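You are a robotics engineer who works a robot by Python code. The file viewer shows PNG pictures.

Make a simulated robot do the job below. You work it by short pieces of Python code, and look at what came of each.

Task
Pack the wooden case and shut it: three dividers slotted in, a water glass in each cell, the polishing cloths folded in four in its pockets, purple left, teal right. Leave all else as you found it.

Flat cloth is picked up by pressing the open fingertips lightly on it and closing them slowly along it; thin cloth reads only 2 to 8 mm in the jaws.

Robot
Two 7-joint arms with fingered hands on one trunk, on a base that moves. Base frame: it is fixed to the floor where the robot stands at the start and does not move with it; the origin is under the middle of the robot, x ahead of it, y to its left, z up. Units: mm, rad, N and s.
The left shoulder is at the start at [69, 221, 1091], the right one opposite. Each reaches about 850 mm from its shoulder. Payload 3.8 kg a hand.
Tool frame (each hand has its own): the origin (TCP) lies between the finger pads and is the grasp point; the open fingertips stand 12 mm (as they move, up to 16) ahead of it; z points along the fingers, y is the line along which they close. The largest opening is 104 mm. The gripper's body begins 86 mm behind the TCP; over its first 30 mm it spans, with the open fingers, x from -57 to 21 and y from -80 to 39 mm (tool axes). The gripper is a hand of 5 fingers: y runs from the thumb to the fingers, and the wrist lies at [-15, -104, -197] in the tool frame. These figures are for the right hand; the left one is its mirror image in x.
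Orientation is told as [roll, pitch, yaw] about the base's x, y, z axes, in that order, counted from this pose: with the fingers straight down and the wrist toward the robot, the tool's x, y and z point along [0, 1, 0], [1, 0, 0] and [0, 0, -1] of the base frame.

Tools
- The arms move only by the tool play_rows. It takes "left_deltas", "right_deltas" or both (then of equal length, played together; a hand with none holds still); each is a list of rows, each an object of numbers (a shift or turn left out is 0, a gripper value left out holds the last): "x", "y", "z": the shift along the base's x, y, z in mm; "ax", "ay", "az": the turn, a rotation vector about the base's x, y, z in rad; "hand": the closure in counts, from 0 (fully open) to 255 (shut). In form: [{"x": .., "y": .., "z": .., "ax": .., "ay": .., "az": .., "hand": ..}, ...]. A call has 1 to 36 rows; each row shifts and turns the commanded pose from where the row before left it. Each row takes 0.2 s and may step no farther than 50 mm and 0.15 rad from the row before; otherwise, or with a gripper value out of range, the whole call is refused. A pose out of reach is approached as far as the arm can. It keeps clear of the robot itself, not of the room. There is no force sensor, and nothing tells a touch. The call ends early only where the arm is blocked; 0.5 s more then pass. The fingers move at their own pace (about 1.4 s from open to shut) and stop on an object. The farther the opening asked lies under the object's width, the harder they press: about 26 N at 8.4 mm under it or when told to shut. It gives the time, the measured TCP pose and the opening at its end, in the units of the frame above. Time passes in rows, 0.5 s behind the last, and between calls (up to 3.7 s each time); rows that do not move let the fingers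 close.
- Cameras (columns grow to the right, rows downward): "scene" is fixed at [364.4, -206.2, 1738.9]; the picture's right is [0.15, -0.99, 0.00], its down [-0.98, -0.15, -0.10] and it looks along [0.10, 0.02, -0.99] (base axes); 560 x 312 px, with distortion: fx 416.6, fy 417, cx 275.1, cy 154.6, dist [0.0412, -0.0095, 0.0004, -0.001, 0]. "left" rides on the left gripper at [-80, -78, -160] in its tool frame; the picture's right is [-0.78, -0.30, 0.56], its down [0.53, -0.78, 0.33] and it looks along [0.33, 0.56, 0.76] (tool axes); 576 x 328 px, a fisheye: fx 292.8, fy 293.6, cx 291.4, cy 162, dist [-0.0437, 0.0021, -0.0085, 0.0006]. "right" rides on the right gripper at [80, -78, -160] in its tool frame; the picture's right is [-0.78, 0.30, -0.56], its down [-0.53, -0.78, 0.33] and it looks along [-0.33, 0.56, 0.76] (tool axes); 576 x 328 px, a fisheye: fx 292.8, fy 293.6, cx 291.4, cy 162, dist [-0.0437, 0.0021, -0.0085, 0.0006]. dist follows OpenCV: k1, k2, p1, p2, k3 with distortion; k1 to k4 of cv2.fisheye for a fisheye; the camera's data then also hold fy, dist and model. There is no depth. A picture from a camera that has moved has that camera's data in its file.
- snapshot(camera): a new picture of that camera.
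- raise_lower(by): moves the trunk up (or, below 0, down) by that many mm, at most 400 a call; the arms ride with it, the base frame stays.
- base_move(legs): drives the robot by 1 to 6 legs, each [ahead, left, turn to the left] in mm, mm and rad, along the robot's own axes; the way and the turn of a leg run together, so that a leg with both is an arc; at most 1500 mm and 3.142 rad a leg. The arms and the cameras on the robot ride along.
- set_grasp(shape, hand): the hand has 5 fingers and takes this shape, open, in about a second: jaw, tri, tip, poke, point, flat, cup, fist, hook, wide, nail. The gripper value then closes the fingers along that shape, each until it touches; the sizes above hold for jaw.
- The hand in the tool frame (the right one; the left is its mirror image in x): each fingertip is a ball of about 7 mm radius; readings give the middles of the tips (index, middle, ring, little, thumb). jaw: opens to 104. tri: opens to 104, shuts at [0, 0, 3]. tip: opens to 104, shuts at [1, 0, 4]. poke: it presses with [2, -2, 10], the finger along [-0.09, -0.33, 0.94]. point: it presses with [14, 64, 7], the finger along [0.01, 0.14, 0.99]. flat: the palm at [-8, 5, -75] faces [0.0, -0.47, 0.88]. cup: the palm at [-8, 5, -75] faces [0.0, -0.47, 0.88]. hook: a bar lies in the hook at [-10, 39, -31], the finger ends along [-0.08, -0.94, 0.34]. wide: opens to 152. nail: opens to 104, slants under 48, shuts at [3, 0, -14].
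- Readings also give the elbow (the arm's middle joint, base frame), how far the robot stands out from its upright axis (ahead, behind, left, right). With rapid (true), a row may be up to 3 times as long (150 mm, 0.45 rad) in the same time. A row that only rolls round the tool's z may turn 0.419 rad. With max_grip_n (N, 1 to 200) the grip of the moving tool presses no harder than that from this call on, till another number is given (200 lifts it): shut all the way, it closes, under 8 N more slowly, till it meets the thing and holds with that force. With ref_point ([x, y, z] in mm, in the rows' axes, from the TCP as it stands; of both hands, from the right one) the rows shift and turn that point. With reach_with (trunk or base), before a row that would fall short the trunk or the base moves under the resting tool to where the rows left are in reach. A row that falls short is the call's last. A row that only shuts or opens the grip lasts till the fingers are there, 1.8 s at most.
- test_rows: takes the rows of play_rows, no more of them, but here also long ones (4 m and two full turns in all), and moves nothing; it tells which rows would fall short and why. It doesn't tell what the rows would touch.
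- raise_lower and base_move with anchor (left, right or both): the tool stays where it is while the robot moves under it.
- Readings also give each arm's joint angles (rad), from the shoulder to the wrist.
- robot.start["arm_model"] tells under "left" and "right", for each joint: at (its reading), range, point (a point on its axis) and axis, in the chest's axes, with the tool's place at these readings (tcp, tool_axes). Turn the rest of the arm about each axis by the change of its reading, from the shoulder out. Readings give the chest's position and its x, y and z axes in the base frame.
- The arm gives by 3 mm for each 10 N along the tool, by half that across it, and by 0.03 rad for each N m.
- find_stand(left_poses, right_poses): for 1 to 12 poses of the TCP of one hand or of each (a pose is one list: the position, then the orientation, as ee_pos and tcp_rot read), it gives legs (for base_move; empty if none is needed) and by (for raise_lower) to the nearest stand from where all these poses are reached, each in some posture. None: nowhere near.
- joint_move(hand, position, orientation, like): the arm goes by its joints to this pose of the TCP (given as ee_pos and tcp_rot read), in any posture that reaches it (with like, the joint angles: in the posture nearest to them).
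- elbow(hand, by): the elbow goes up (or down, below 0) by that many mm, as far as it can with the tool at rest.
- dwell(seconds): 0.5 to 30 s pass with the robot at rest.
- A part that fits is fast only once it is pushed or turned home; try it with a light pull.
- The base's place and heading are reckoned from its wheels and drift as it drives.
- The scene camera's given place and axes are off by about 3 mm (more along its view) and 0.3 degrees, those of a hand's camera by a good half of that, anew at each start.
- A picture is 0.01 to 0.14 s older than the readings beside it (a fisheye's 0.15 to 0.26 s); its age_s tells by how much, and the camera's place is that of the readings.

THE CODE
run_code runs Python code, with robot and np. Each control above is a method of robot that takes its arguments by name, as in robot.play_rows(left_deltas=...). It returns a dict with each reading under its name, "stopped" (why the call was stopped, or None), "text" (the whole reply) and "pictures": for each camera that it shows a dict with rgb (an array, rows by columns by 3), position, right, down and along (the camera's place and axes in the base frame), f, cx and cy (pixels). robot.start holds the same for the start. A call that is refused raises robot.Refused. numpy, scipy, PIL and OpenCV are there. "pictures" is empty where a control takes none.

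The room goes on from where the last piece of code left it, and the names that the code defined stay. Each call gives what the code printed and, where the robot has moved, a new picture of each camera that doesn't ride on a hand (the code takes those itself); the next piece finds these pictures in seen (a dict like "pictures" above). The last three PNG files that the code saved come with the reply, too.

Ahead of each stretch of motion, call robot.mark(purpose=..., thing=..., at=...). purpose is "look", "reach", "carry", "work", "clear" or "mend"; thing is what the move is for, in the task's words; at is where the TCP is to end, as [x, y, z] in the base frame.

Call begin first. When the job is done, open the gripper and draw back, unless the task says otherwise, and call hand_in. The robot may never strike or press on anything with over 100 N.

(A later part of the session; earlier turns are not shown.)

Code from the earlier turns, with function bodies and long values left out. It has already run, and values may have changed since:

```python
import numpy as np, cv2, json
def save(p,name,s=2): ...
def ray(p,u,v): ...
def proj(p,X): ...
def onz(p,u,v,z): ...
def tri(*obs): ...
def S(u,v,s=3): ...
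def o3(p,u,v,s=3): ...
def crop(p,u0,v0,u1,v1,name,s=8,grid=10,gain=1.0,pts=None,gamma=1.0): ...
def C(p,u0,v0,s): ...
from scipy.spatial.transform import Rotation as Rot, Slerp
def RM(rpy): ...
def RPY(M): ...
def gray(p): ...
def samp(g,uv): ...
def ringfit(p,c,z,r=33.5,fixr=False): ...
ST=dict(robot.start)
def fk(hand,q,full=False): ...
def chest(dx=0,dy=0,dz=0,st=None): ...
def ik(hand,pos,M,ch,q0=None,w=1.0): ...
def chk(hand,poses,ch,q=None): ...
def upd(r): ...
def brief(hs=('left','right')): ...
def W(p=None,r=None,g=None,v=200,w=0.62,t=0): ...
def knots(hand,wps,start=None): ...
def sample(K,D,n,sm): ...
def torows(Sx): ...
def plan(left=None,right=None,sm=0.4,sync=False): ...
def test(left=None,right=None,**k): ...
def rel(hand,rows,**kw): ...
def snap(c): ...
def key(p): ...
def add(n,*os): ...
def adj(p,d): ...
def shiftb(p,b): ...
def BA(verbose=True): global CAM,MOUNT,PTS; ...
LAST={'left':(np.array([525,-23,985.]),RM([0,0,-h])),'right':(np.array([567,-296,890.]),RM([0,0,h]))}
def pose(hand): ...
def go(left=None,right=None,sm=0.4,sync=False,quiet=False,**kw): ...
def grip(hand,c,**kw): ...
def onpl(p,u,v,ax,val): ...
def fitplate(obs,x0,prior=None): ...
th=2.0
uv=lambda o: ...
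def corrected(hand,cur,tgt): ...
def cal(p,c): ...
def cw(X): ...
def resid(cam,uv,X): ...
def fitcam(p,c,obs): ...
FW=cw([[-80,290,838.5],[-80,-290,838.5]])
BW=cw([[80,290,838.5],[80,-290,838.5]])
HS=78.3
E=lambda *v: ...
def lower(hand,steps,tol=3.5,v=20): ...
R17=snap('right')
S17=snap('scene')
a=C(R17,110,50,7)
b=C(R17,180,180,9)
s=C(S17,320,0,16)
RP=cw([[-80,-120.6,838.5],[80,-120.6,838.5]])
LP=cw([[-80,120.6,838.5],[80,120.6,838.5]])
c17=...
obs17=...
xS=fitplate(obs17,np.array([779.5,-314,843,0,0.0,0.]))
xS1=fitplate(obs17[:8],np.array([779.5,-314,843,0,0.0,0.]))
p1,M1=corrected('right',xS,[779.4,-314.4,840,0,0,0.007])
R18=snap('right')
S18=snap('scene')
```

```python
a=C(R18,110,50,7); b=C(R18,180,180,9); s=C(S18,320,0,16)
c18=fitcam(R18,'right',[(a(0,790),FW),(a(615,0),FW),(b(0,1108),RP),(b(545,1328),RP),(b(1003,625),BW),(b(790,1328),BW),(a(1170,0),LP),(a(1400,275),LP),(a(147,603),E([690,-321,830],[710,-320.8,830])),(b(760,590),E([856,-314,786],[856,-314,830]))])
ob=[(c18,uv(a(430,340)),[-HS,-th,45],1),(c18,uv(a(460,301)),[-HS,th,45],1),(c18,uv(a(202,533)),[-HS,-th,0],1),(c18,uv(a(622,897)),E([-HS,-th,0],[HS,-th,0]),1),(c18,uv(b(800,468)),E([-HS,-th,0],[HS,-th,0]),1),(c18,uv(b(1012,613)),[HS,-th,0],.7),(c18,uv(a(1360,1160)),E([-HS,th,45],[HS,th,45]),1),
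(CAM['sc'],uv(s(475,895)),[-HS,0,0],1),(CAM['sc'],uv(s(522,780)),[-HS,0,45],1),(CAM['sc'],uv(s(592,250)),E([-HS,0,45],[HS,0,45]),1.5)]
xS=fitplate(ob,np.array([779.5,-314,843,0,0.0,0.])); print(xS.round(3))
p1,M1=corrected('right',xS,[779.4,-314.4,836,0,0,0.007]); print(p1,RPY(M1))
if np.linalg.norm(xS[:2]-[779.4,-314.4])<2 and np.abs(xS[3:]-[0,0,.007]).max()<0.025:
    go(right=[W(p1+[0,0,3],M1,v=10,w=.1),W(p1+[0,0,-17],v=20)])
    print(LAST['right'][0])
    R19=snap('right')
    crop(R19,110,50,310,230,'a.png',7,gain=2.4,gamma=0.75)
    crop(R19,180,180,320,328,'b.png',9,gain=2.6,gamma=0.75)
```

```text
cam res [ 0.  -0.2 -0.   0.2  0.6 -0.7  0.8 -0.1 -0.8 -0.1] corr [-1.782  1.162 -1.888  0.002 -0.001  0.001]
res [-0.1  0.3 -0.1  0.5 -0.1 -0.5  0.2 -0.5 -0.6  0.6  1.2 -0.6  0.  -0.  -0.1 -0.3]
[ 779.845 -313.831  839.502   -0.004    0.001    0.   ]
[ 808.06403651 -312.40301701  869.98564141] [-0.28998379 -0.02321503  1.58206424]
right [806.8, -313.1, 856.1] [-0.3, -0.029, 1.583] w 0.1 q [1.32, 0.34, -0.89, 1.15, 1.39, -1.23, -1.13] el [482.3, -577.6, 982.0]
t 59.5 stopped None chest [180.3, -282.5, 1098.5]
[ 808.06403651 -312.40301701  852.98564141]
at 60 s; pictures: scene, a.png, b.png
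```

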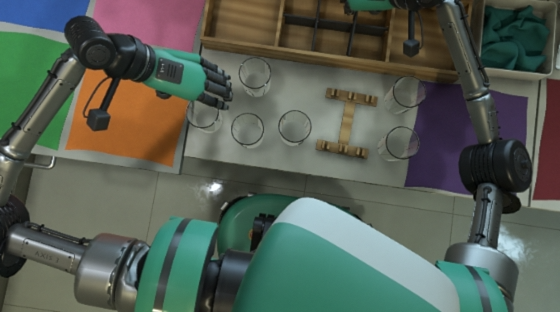

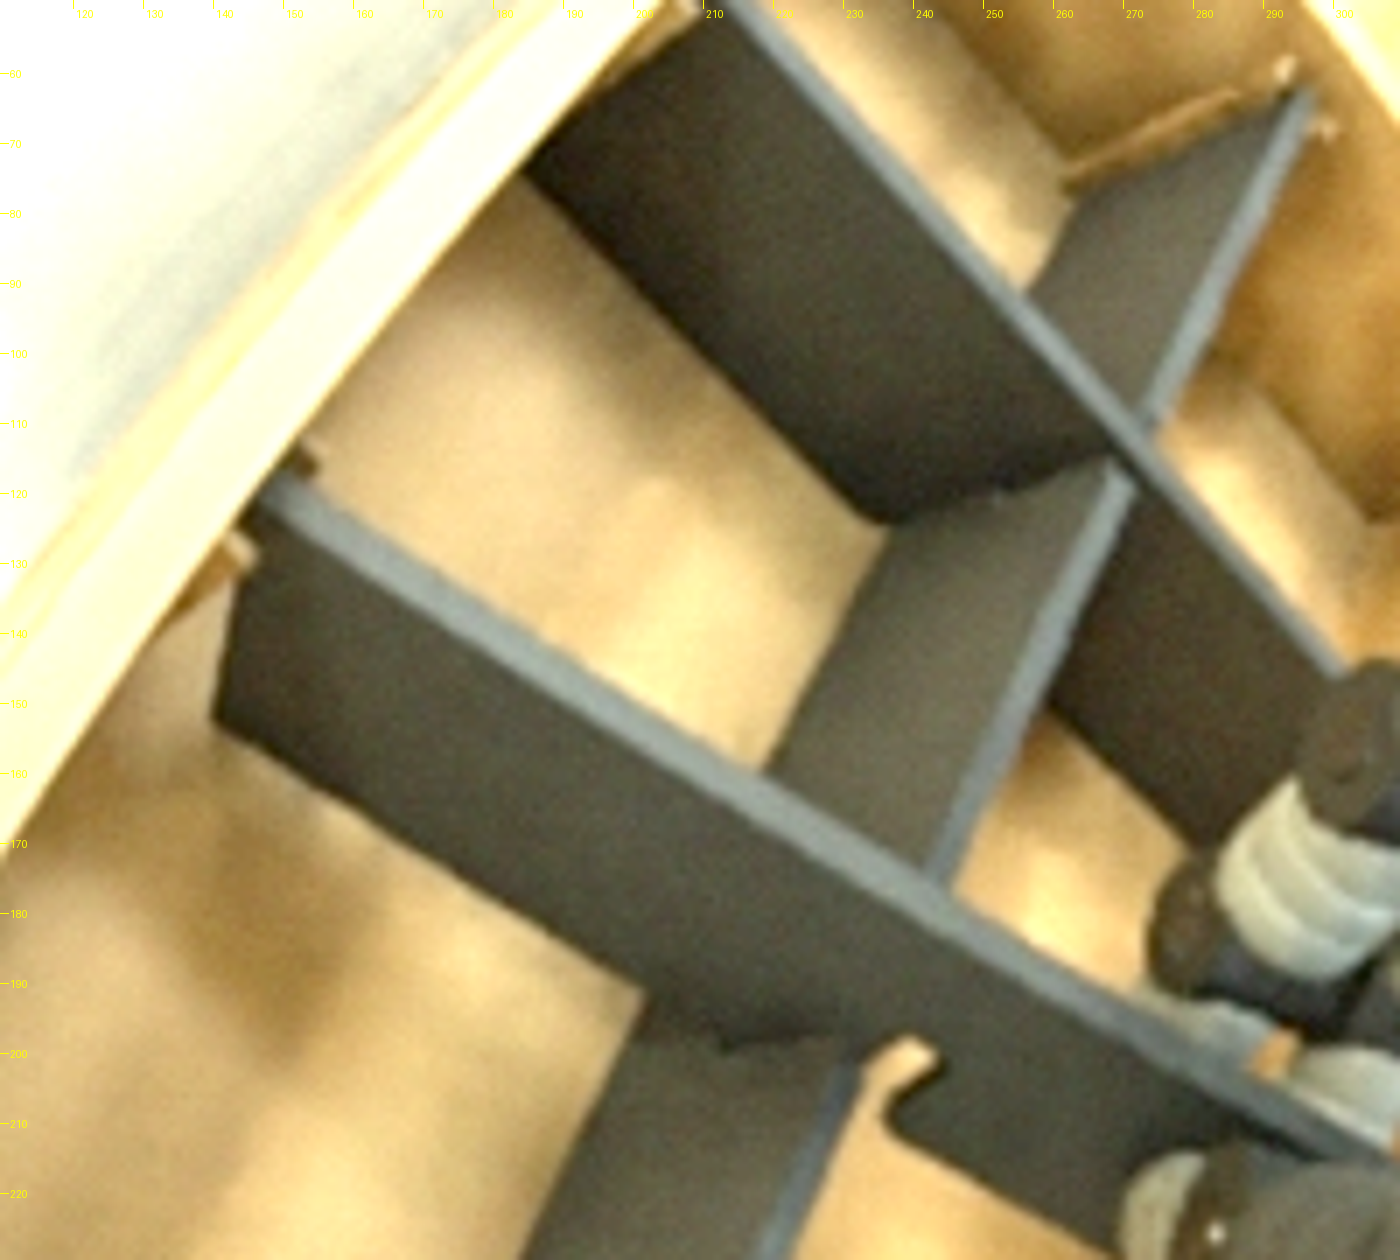

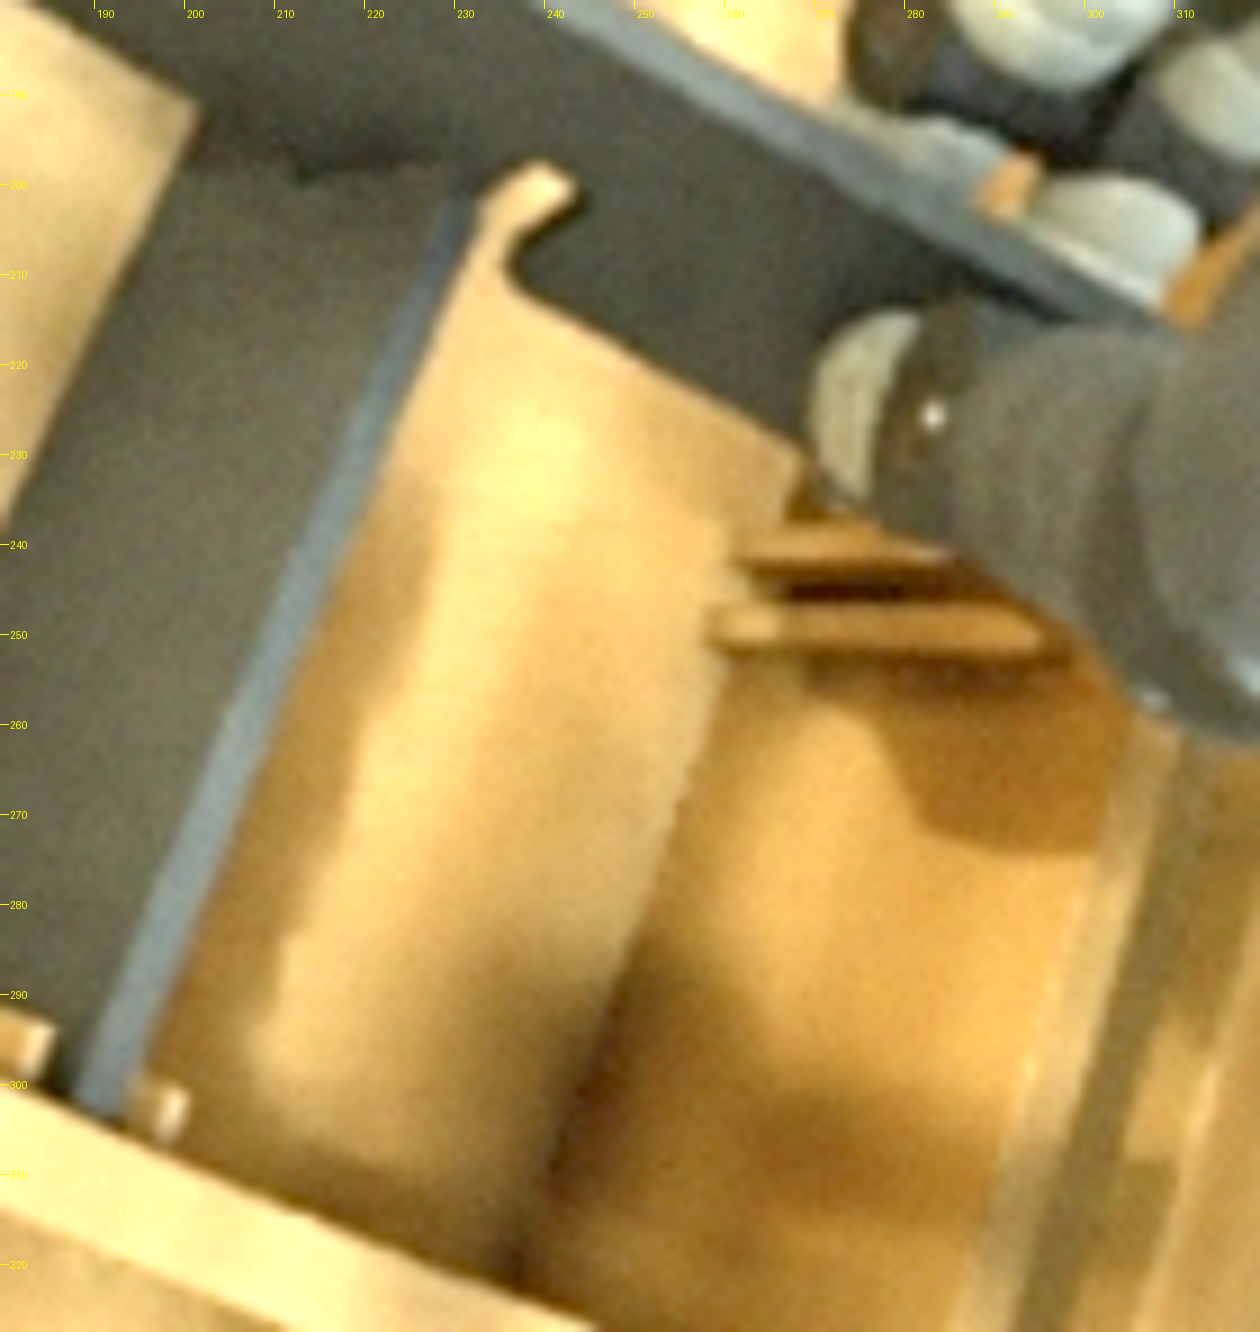

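```python
S19=snap('scene'); crop(S19,320,0,390,65,'c.png',16,gain=1.8)
a=C(R19,110,50,7); b=C(R19,180,180,9)
c19=fitcam(R19,'right',[(a(0,865),FW),(a(668,0),FW),(b(0,1082),RP),(b(600,1328),RP),(b(1115,760),BW),(b(945,1328),BW),(a(1305,0),LP),(a(237,548),E([690,-321,830],[710,-320.8,830])),(b(860,590),E([856,-314,786],[856,-314,830]))])
ob=[(c19,uv(a(258,498)),[-HS,-th,45],.7),(c19,uv(a(212,717)),[-HS,-th,0],1),(c19,uv(a(645,990)),E([-HS,-th,0],[HS,-th,0]),1),(c19,uv(b(800,455)),E([-HS,-th,0],[HS,-th,0]),1),(c19,uv(a(1395,1160)),E([-HS,th,45],[HS,th,45]),1),(c19,uv(a(300,480)),E([-HS,th,45],[HS,th,45]),1),(c19,uv(a(750,770)),E([-HS,th,45],[HS,th,45]),1),(c19,uv(a(925,1050)),[0,-th,22.5],.5),(c19,uv(a(235,590)),E([-HS,-th,0],[-HS,-th,45]),1)]
xS=fitplate(ob,np.array([779.5,-314,825,0,-0.3,0.]),prior=np.array([0,1,0,15,0,40])); print(xS.round(3))
Rm=Rot.from_rotvec(xS[3:]).as_matrix()
for X in ([-HS,0,0],[HS,0,0],[-HS,0,45],[HS,0,45],[0,0,0]): print(X,(Rm@X+xS[:3]).round(1))
p,M=np.array(ST['right_ee_pos']),RM(ST['right_tcp_rot'])
for t in ST['right_fingertips']: print('tip in plate',(Rm.T@(p+M@t-xS[:3])).round(1),(p+M@t).round(1))
p1,M1=corrected('right',xS,[779,-314.4,845,0,0,0.007]); print(p1,RPY(M1))
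test(right=[W(p+[0,0,15]),W(p1,M1),W(p1-[0,0,59])])
```

```text
cam res [ 0.1 -0.4 -0.  -0.1  0.2 -0.2  0.1 -0.1 -0.3] corr [-0.722  1.349 -1.639 -0.002 -0.002 -0.001]
res [-0.2  0.1 -0.  -0.1 -0.3  0.5 -0.1  0.2  0.  -0.3  0.2 -0.2  0.  -0.1 -0.   0.1 -0.  -0.1]
[ 790.292 -314.134  813.571    0.005   -0.343   -0.003]
[-78.3, 0, 0] [ 716.5 -313.8  787.3]
[78.3, 0, 0] [ 864.  -314.5  839.9]
[-78.3, 0, 45] [ 701.4 -314.   829.6]
[78.3, 0, 45] [ 848.9 -314.7  882.3]
[0, 0, 0] [ 790.3 -314.1  813.6]
tip in plate [20.3  7.8 32.2] [ 798.6 -306.5  850.7]
tip in plate [38.   7.7 30.9] [ 815.8 -306.8  855.5]
tip in plate [57.7 -4.9 97.7] [ 811.8 -319.7  925. ]
tip in plate [ 69.6  -5.8 101.5] [ 821.7 -320.7  932.5]
tip in plate [29.6 -4.9 30.7] [ 807.8 -319.3  852.5]
[ 808.90453897 -312.46017002  877.48773568] [ 0.04880556 -0.02311378  1.58421171]
right hand would fall short: row 6 (row 6: the arm is stretched; short by 9.0 mm and 0.0 rad; the last pose is in reach with the trunk moved by -100.0 mm; with reach_with the robot looks for a place from which the rows are in reach)
right fingertips at the last pose, as now bent (base frame): [[799.0, -308.0, 816.0], [817.0, -307.0, 814.0], [838.0, -320.0, 881.0], [850.0, -320.0, 886.0], [809.0, -320.0, 815.0]]
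at 60 s; pictures: scene, c.png
```

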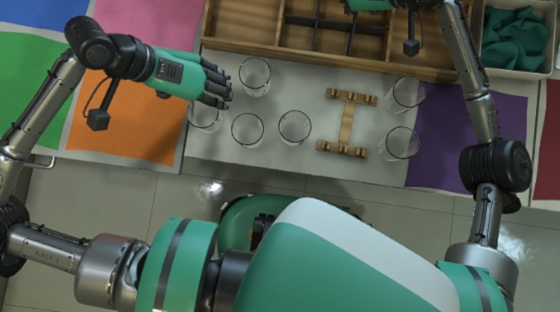

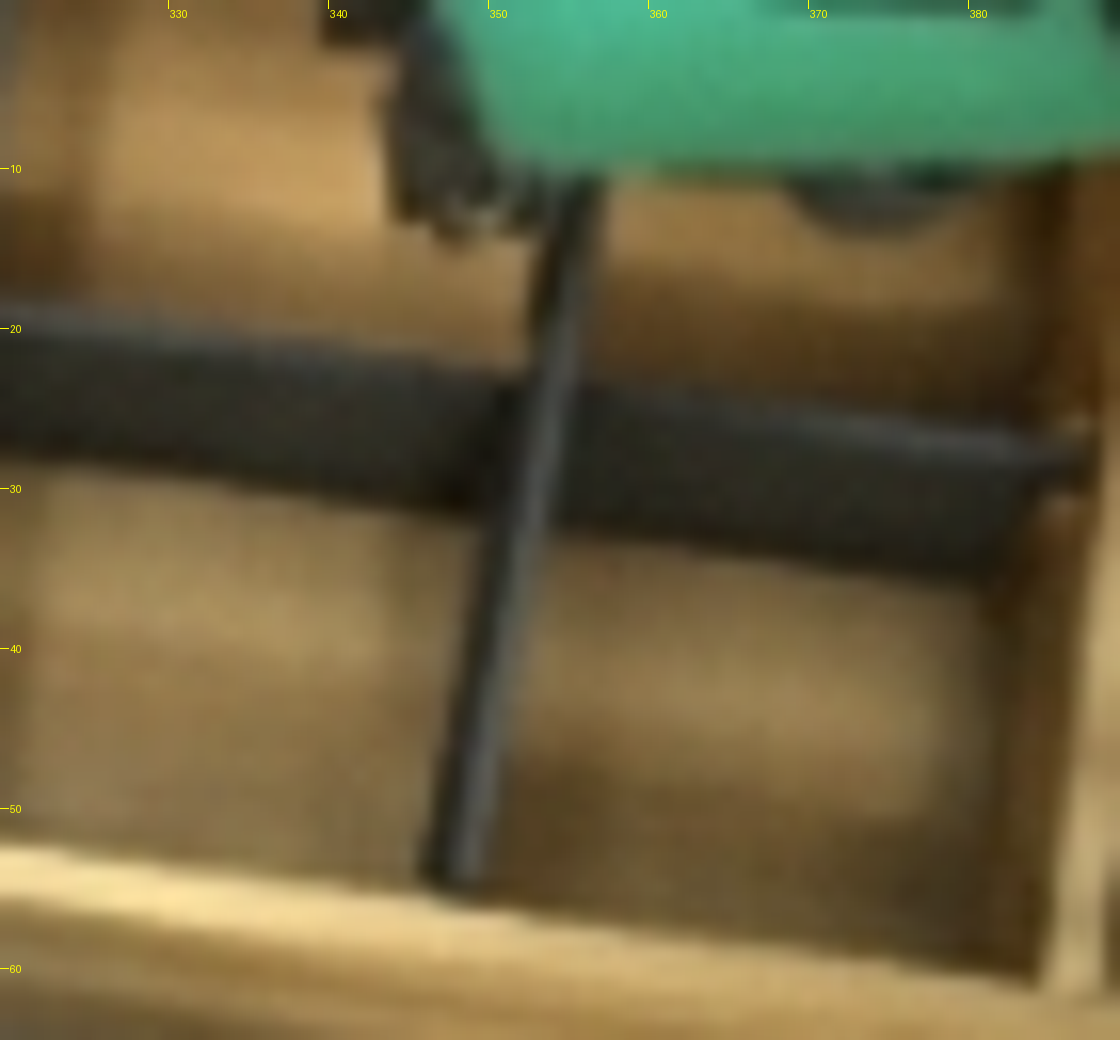

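```python
robot.mark(purpose='mend',thing='last short divider',at=[808.5,-312.5,880])
pc,Mc=np.array(ST['right_ee_pos']),RM(ST['right_tcp_rot'])
# plate in the tool frame
Tp=Mc.T@(xS[:3]-pc); TR=Mc.T@Rot.from_rotvec(xS[3:]).as_matrix()
go(right=[W(pc+[0,0,20],Mc,v=40),W(pc+[0,0,60],v=80)])
r=upd(robot.base_move(legs=[[35,0,0]],anchor='both')); LAST={'left':None,'right':None}; brief()
M1=Rot.from_rotvec([0,0,.007]).as_matrix()@TR.T; p1=np.array([779,-314.4,843])-M1@Tp; print(p1,RPY(M1))
test(right=[W(p1+[0,0,8],M1),W(p1),W(p1-[0,0,59])])
```

```text
right [807.7, -312.5, 916.6] [-0.291, -0.028, 1.582] w 0.1 q [1.43, 0.34, -0.89, 1.14, 1.43, -1.31, -1.06] el [491.4, -577.4, 1011.1]
t 61.6 stopped None chest [181.3, -282.8, 1099.8]
left [525.4, -23.4, 985.3] [0.002, -0.001, -1.568] w 103.9 q [1.14, 1.72, -0.67, 2.22, 2.35, -1.38, -1.02] el [252.4, 227.5, 1122.7]
right [809.4, -313.8, 915.0] [-0.296, -0.028, 1.581] w 0.1 q [1.36, 0.43, -0.88, 1.37, 1.41, -1.31, -0.95] el [511.8, -606.3, 998.4]
t 63.4 stopped None chest [216.7, -282.0, 1098.8]
[ 808.82258083 -312.86953033  877.50454407] [ 0.04282618 -0.02657275  1.58358033]
every row is in reach
right fingertips at the last pose, as now bent (base frame): [[802.0, -305.0, 816.0], [817.0, -308.0, 815.0], [836.0, -319.0, 883.0], [848.0, -320.0, 888.0], [807.0, -319.0, 816.0]]
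at 63 s; pictures: scene
```

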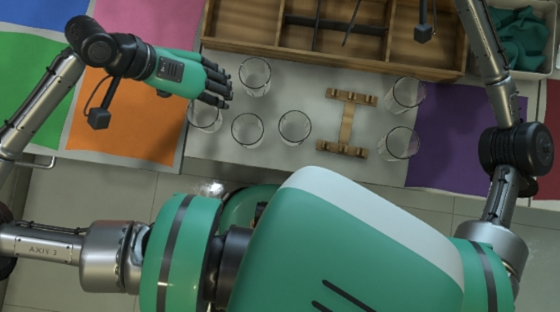

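```python
Mh=RM([-0.1,-0.027,1.583])
go(right=[W([806,-313,897],Mh,v=60,w=0.3),W(p1-[1,0,-2],M1,v=40,w=0.3)])
R20=snap('right'); S20=snap('scene'); L20=snap('left')
crop(R20,110,50,310,230,'a.png',7,gain=2.4,gamma=0.75)
crop(R20,200,180,360,328,'b.png',8,gain=2.6,gamma=0.75)
crop(L20,40,20,200,180,'c.png',7,gain=1.8)
```

```text
right [807.3, -313.6, 880.2] [0.044, -0.024, 1.58] w 0.1 q [1.45, 0.24, -0.89, 0.92, 1.54, -1.51, -1.03] el [533.7, -554.7, 1016.2]
t 65.5 stopped None chest [216.3, -282.0, 1098.8]
at 66 s; pictures: scene, a.png, b.png, c.png
```

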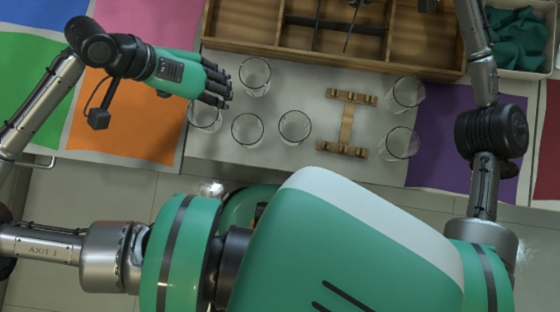

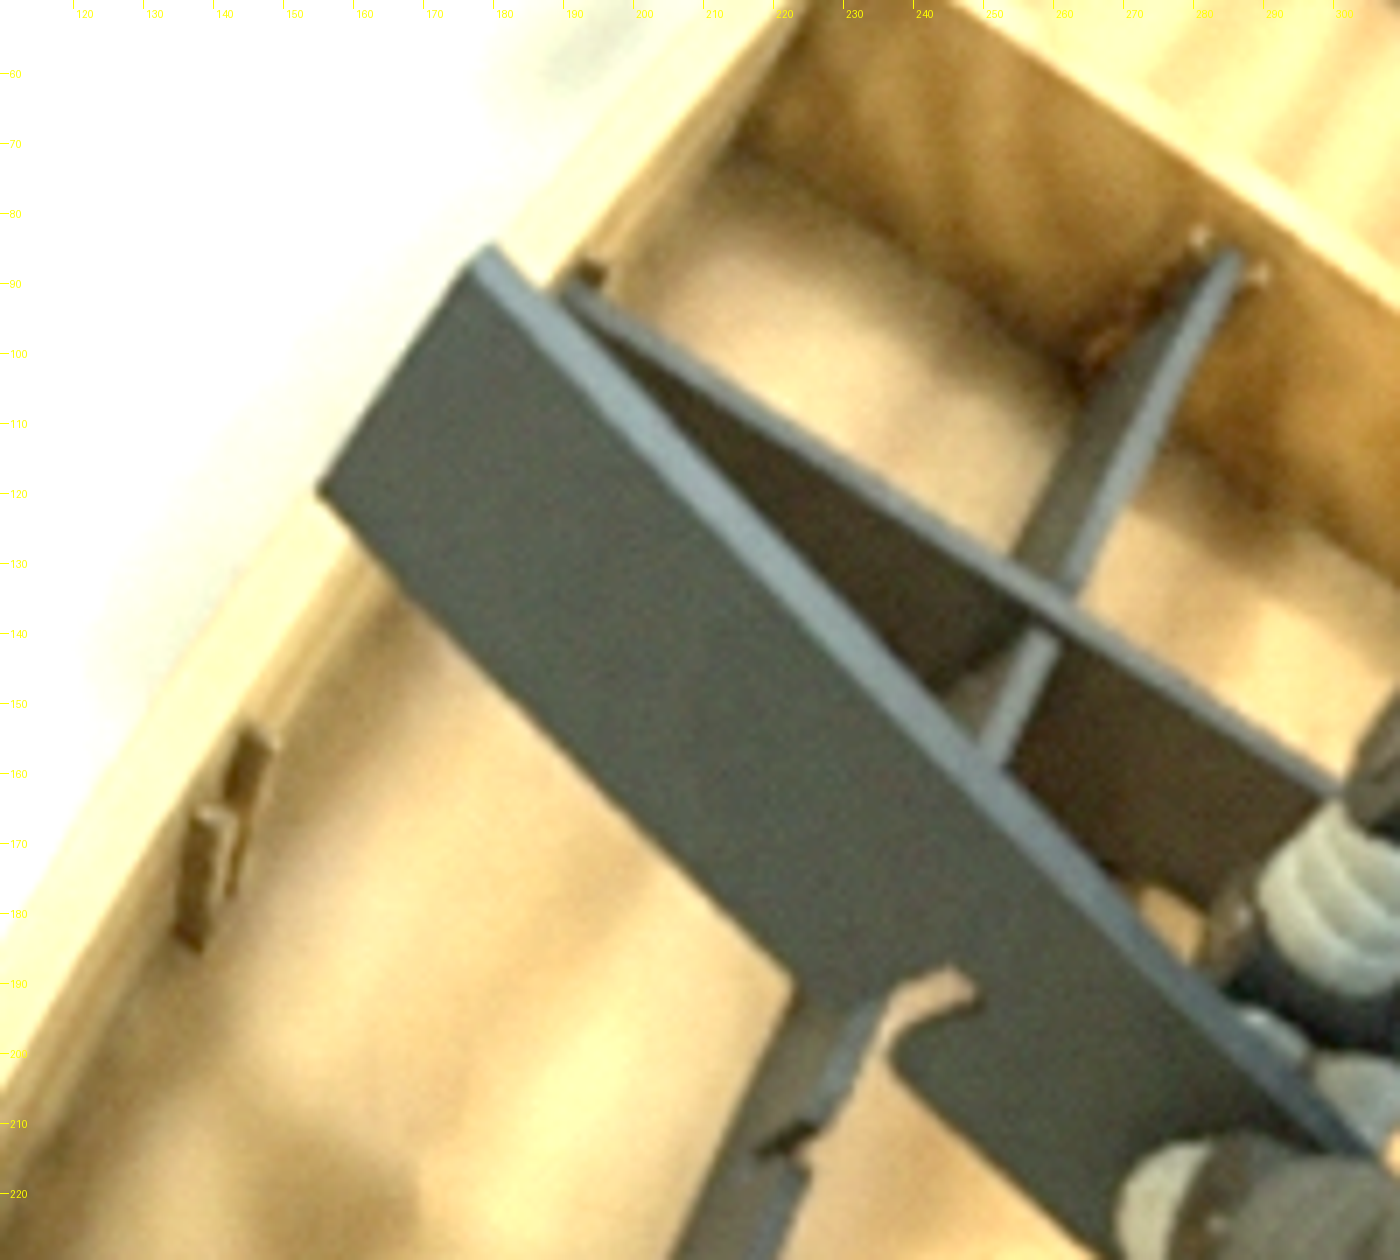

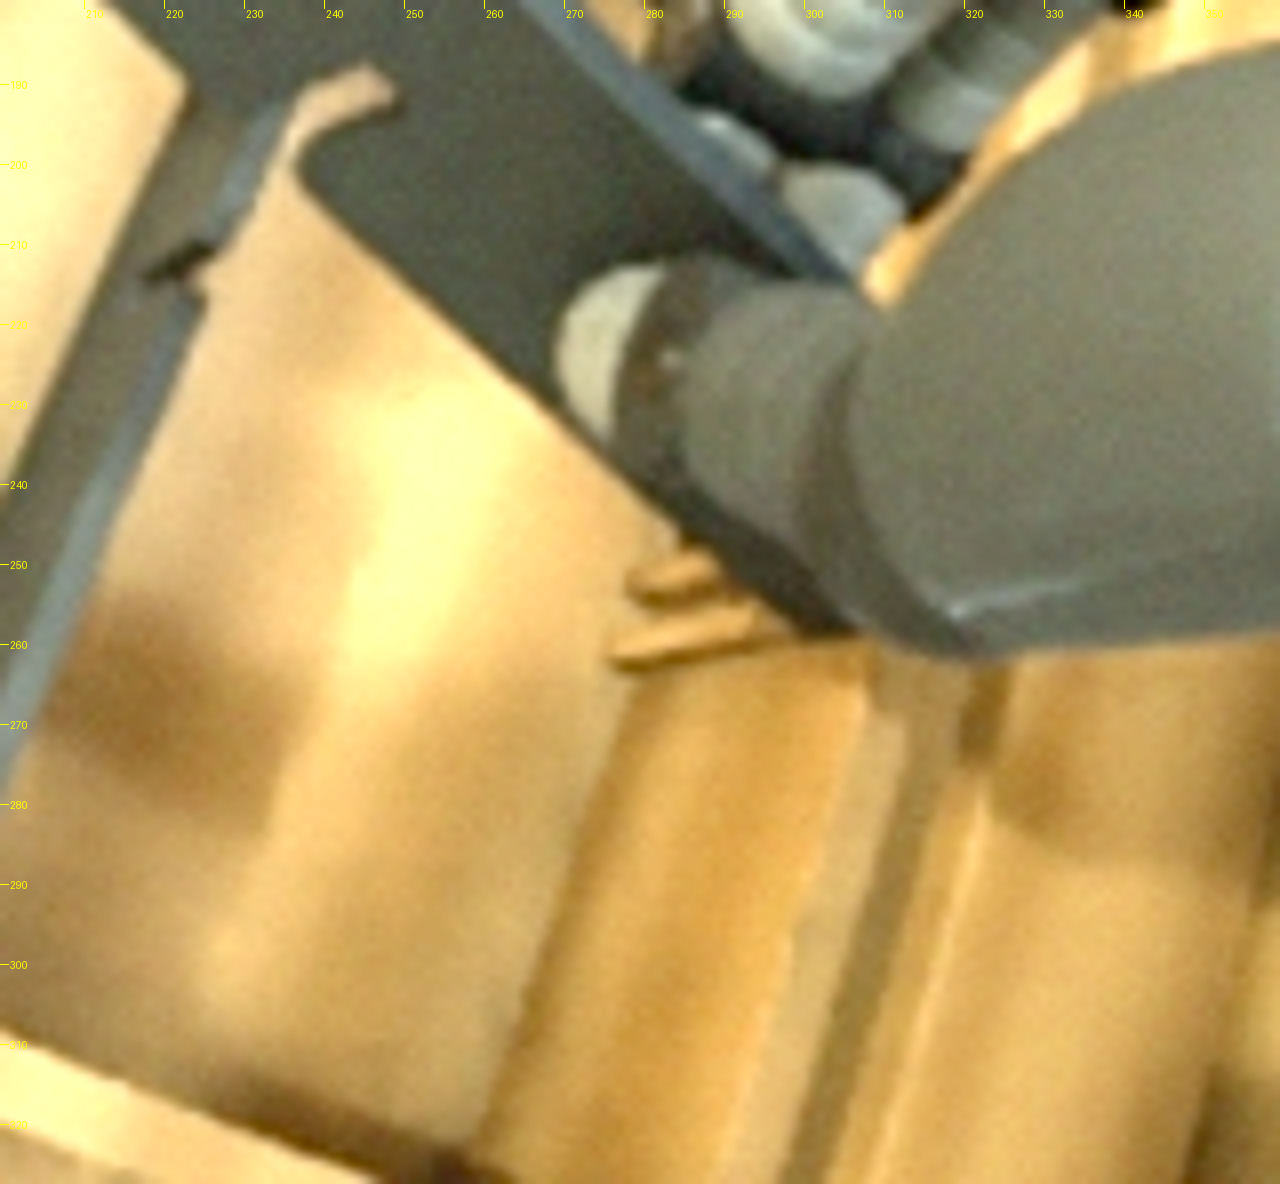

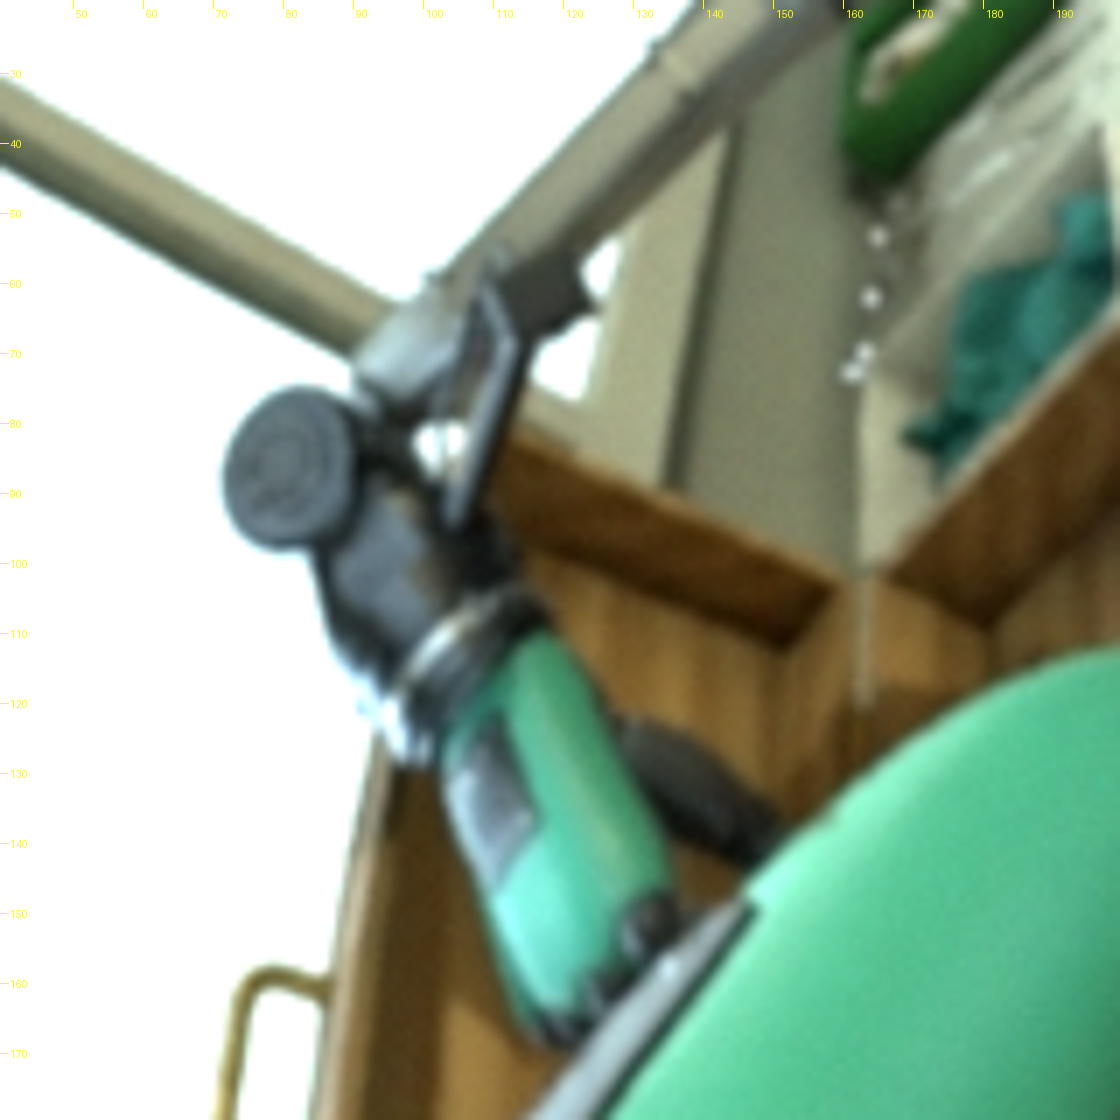

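```python
print(ST['right_fingertips'])
crop(S20,320,0,390,65,'c.png',16,gain=1.8); save(R20,'a.png',3)
a=C(R20,110,50,7); b=C(R20,200,180,8)
c20=fitcam(R20,'right',[(a(0,1085),FW),(a(805,0),FW),(b(0,1028),RP),(b(445,1182),RP),(b(865,712),BW),(b(722,1182),BW),(a(950,0),LP),(a(1400,310),LP),(a(222,815),[703.5,-321,830]),(a(262,738),[703.5,-309.5,830])])
ob=[(c20,uv(a(470,268)),[-HS,-th,45],1),(c20,uv(a(493,242)),[-HS,th,45],1),(c20,uv(a(316,492)),[-HS,-th,0],1),(c20,uv(a(795,985)),E([-HS,-th,0],[HS,-th,0]),1),(c20,uv(b(680,530)),E([-HS,-th,0],[HS,-th,0]),1),(c20,uv(b(805,635)),[HS,-th,0],.7),(c20,uv(a(1385,1165)),E([-HS,th,45],[HS,th,45]),1),(c20,uv(a(968,988)),[0,-th,22.5],.5)]
xS=fitplate(ob,np.array([779.5,-314,843,0,0,-0.2])); print(xS.round(3))
Rm=Rot.from_rotvec(xS[3:]).as_matrix()
for X in ([-HS,0,0],[HS,0,0],[-HS,0,45],[HS,0,45],[0,0,0]): print(X,(Rm@X+xS[:3]).round(1))
p,M=np.array(ST['right_ee_pos']),RM(ST['right_tcp_rot'])
for t in ST['right_fingertips']: print('tip in plate',(Rm.T@(p+M@t-xS[:3])).round(1),(p+M@t).round(1))
```

```text
[[6.6, 8.8, 4.5], [-9.5, 4.8, 3.4], [-25.1, -4.7, -64.5], [-36.8, -5.6, -68.8], [1.2, -6.1, 3.0]]
cam res [ 0.9 -1.9  0.4 -1.8 -0.3 -0.6  0.3  0.1 -0.2  0.3  1.6 -0.2] corr [-1.007  1.963 -1.056  0.002 -0.003  0.001]
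res [-0.6 -0.1  0.6  0.1 -0.1  0.1  0.4 -0.1 -0.2  0.1  0.1 -0.1  0.1]
[ 774.261 -310.756  851.665   -0.015    0.165   -0.164]
[-78.3, 0, 0] [ 698.1 -297.9  864.3]
[78.3, 0, 0] [ 850.5 -323.6  839. ]
[-78.3, 0, 45] [ 705.5 -297.8  908.7]
[78.3, 0, 45] [ 857.9 -323.5  883.4]
[0, 0, 0] [ 774.3 -310.8  851.7]
tip in plate [20.5  9.4 28.5] [ 800.4 -304.8  876.2]
tip in plate [36.8  8.2 31.5] [ 816.6 -308.6  876.5]
tip in plate [ 45.9  -1.4 100.5] [ 835.3 -319.6  943.4]
tip in plate [ 57.   -0.5 106.2] [ 847.2 -320.4  947.2]
tip in plate [28.2 -4.4 30.3] [ 806.  -319.6  877.1]
at 66 s; pictures: c.png, a.png
```

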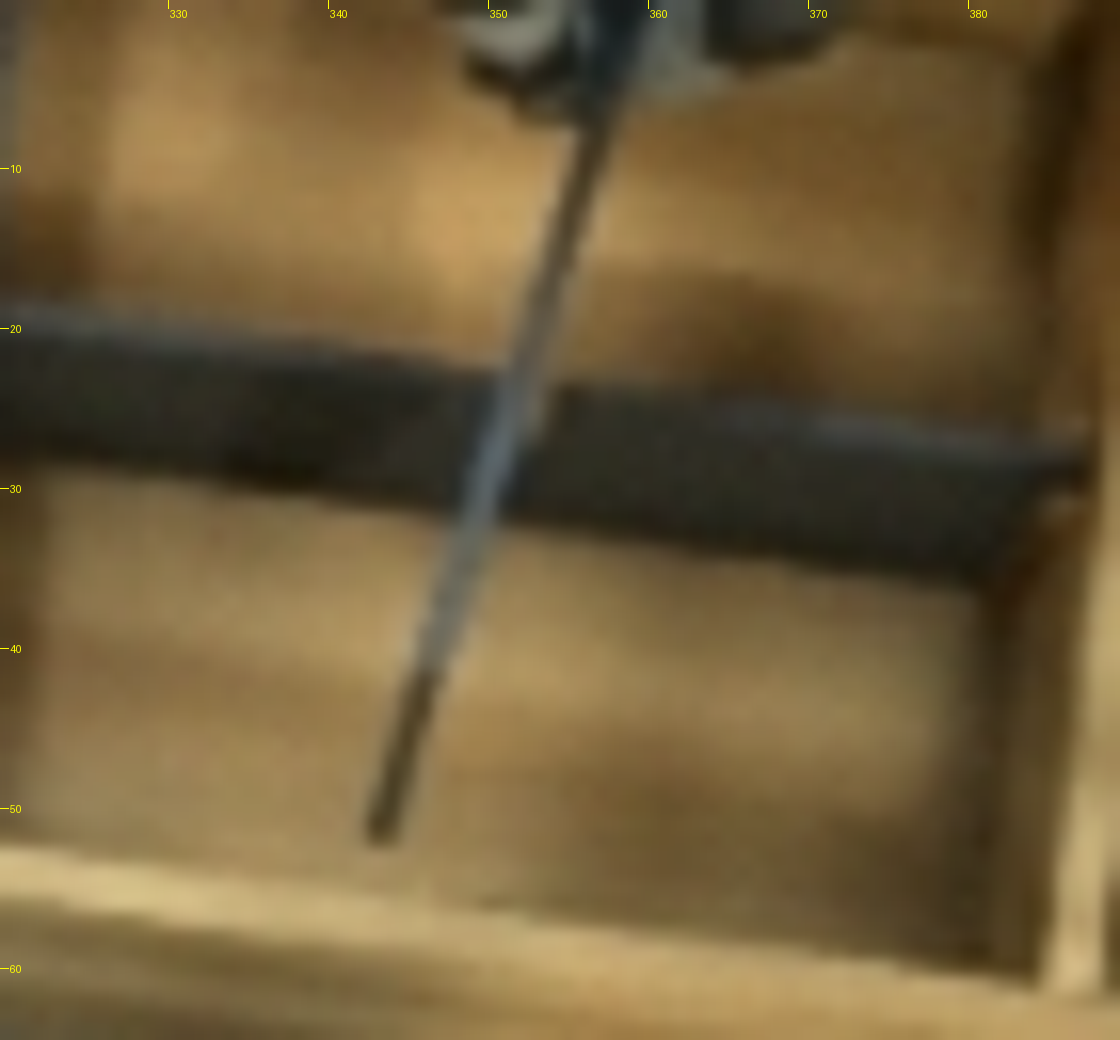

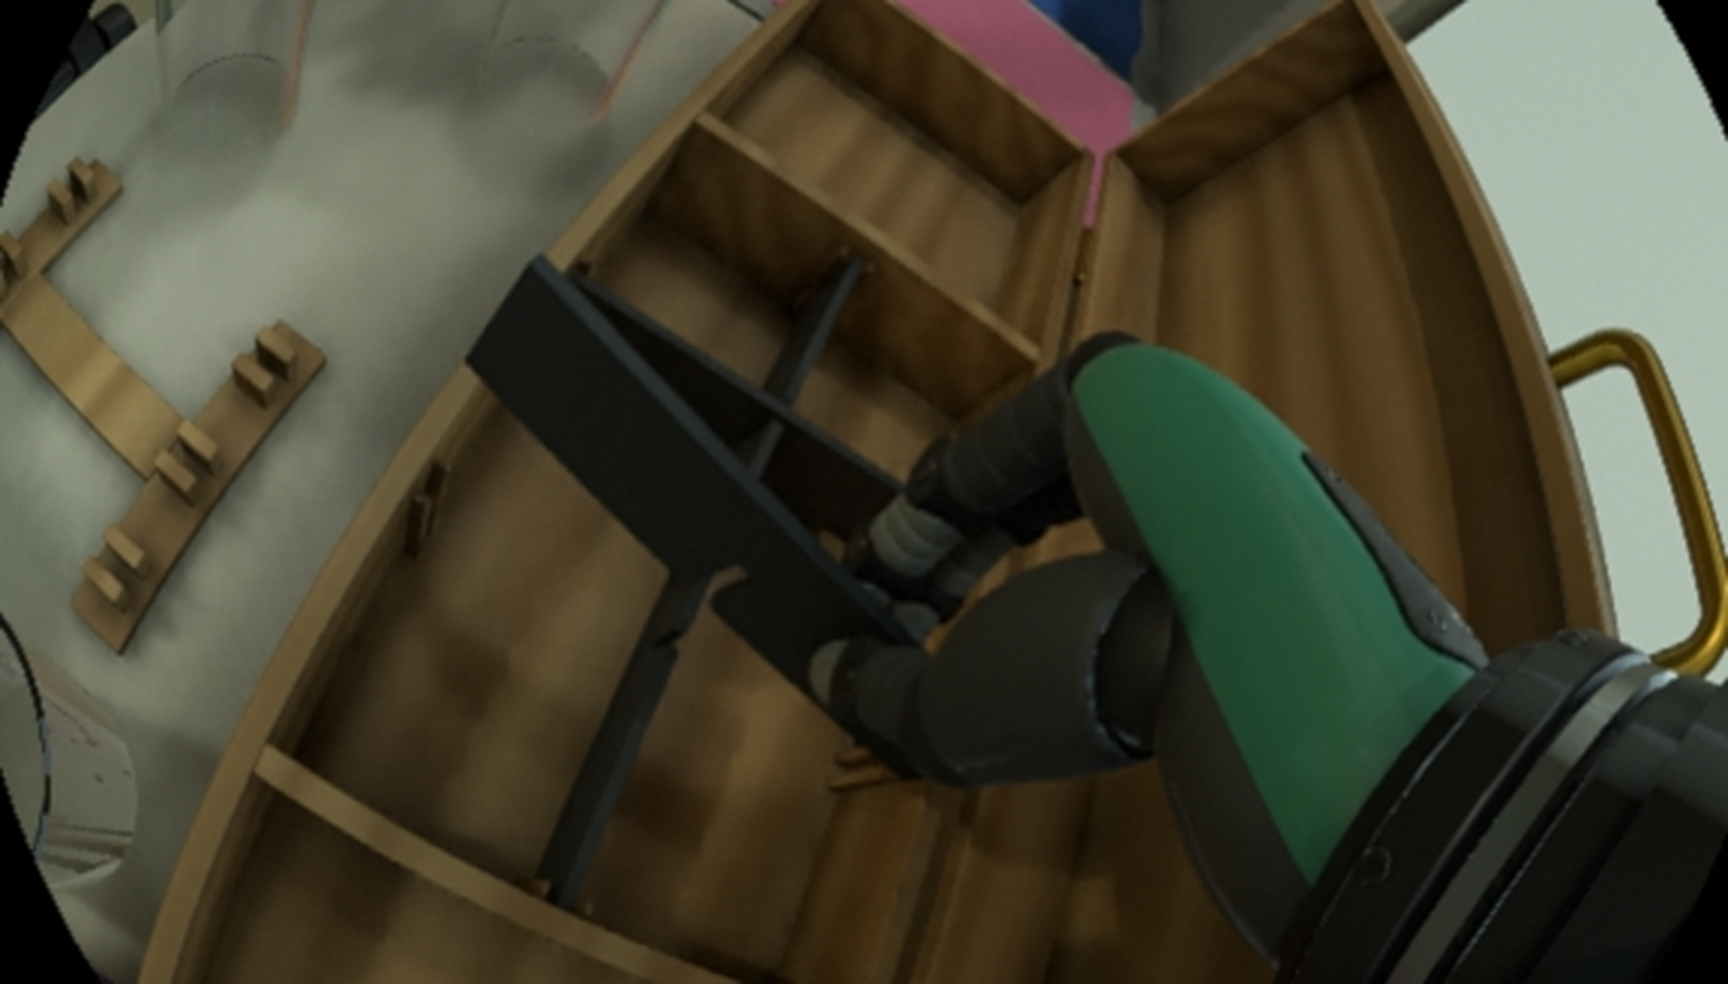

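```python
pA,MA=corrected('right',xS,[776,-314.4,843,0,0.05,0.007]); print(pA,RPY(MA))
go(right=[W(pA,MA,v=20,w=0.2)])
R21=snap('right'); S21=snap('scene')
crop(R21,110,50,310,230,'a.png',7,gain=2.2,gamma=0.75)
crop(R21,200,180,360,328,'b.png',8,gain=2.6,gamma=0.75)
crop(S21,320,0,390,65,'c.png',16,gain=1.8)
```

```text
[ 805.90201088 -311.97649598  874.76163982] [-0.0727853  -0.03388675  1.75662656]
right [805.2, -312.3, 875.2] [-0.068, -0.035, 1.759] w 0.1 q [1.42, 0.25, -0.88, 0.95, 1.55, -1.52, -1.22] el [532.1, -554.2, 1008.6]
t 67.4 stopped None chest [216.2, -282.1, 1098.8]
at 67 s; pictures: scene, a.png, b.png, c.png
```

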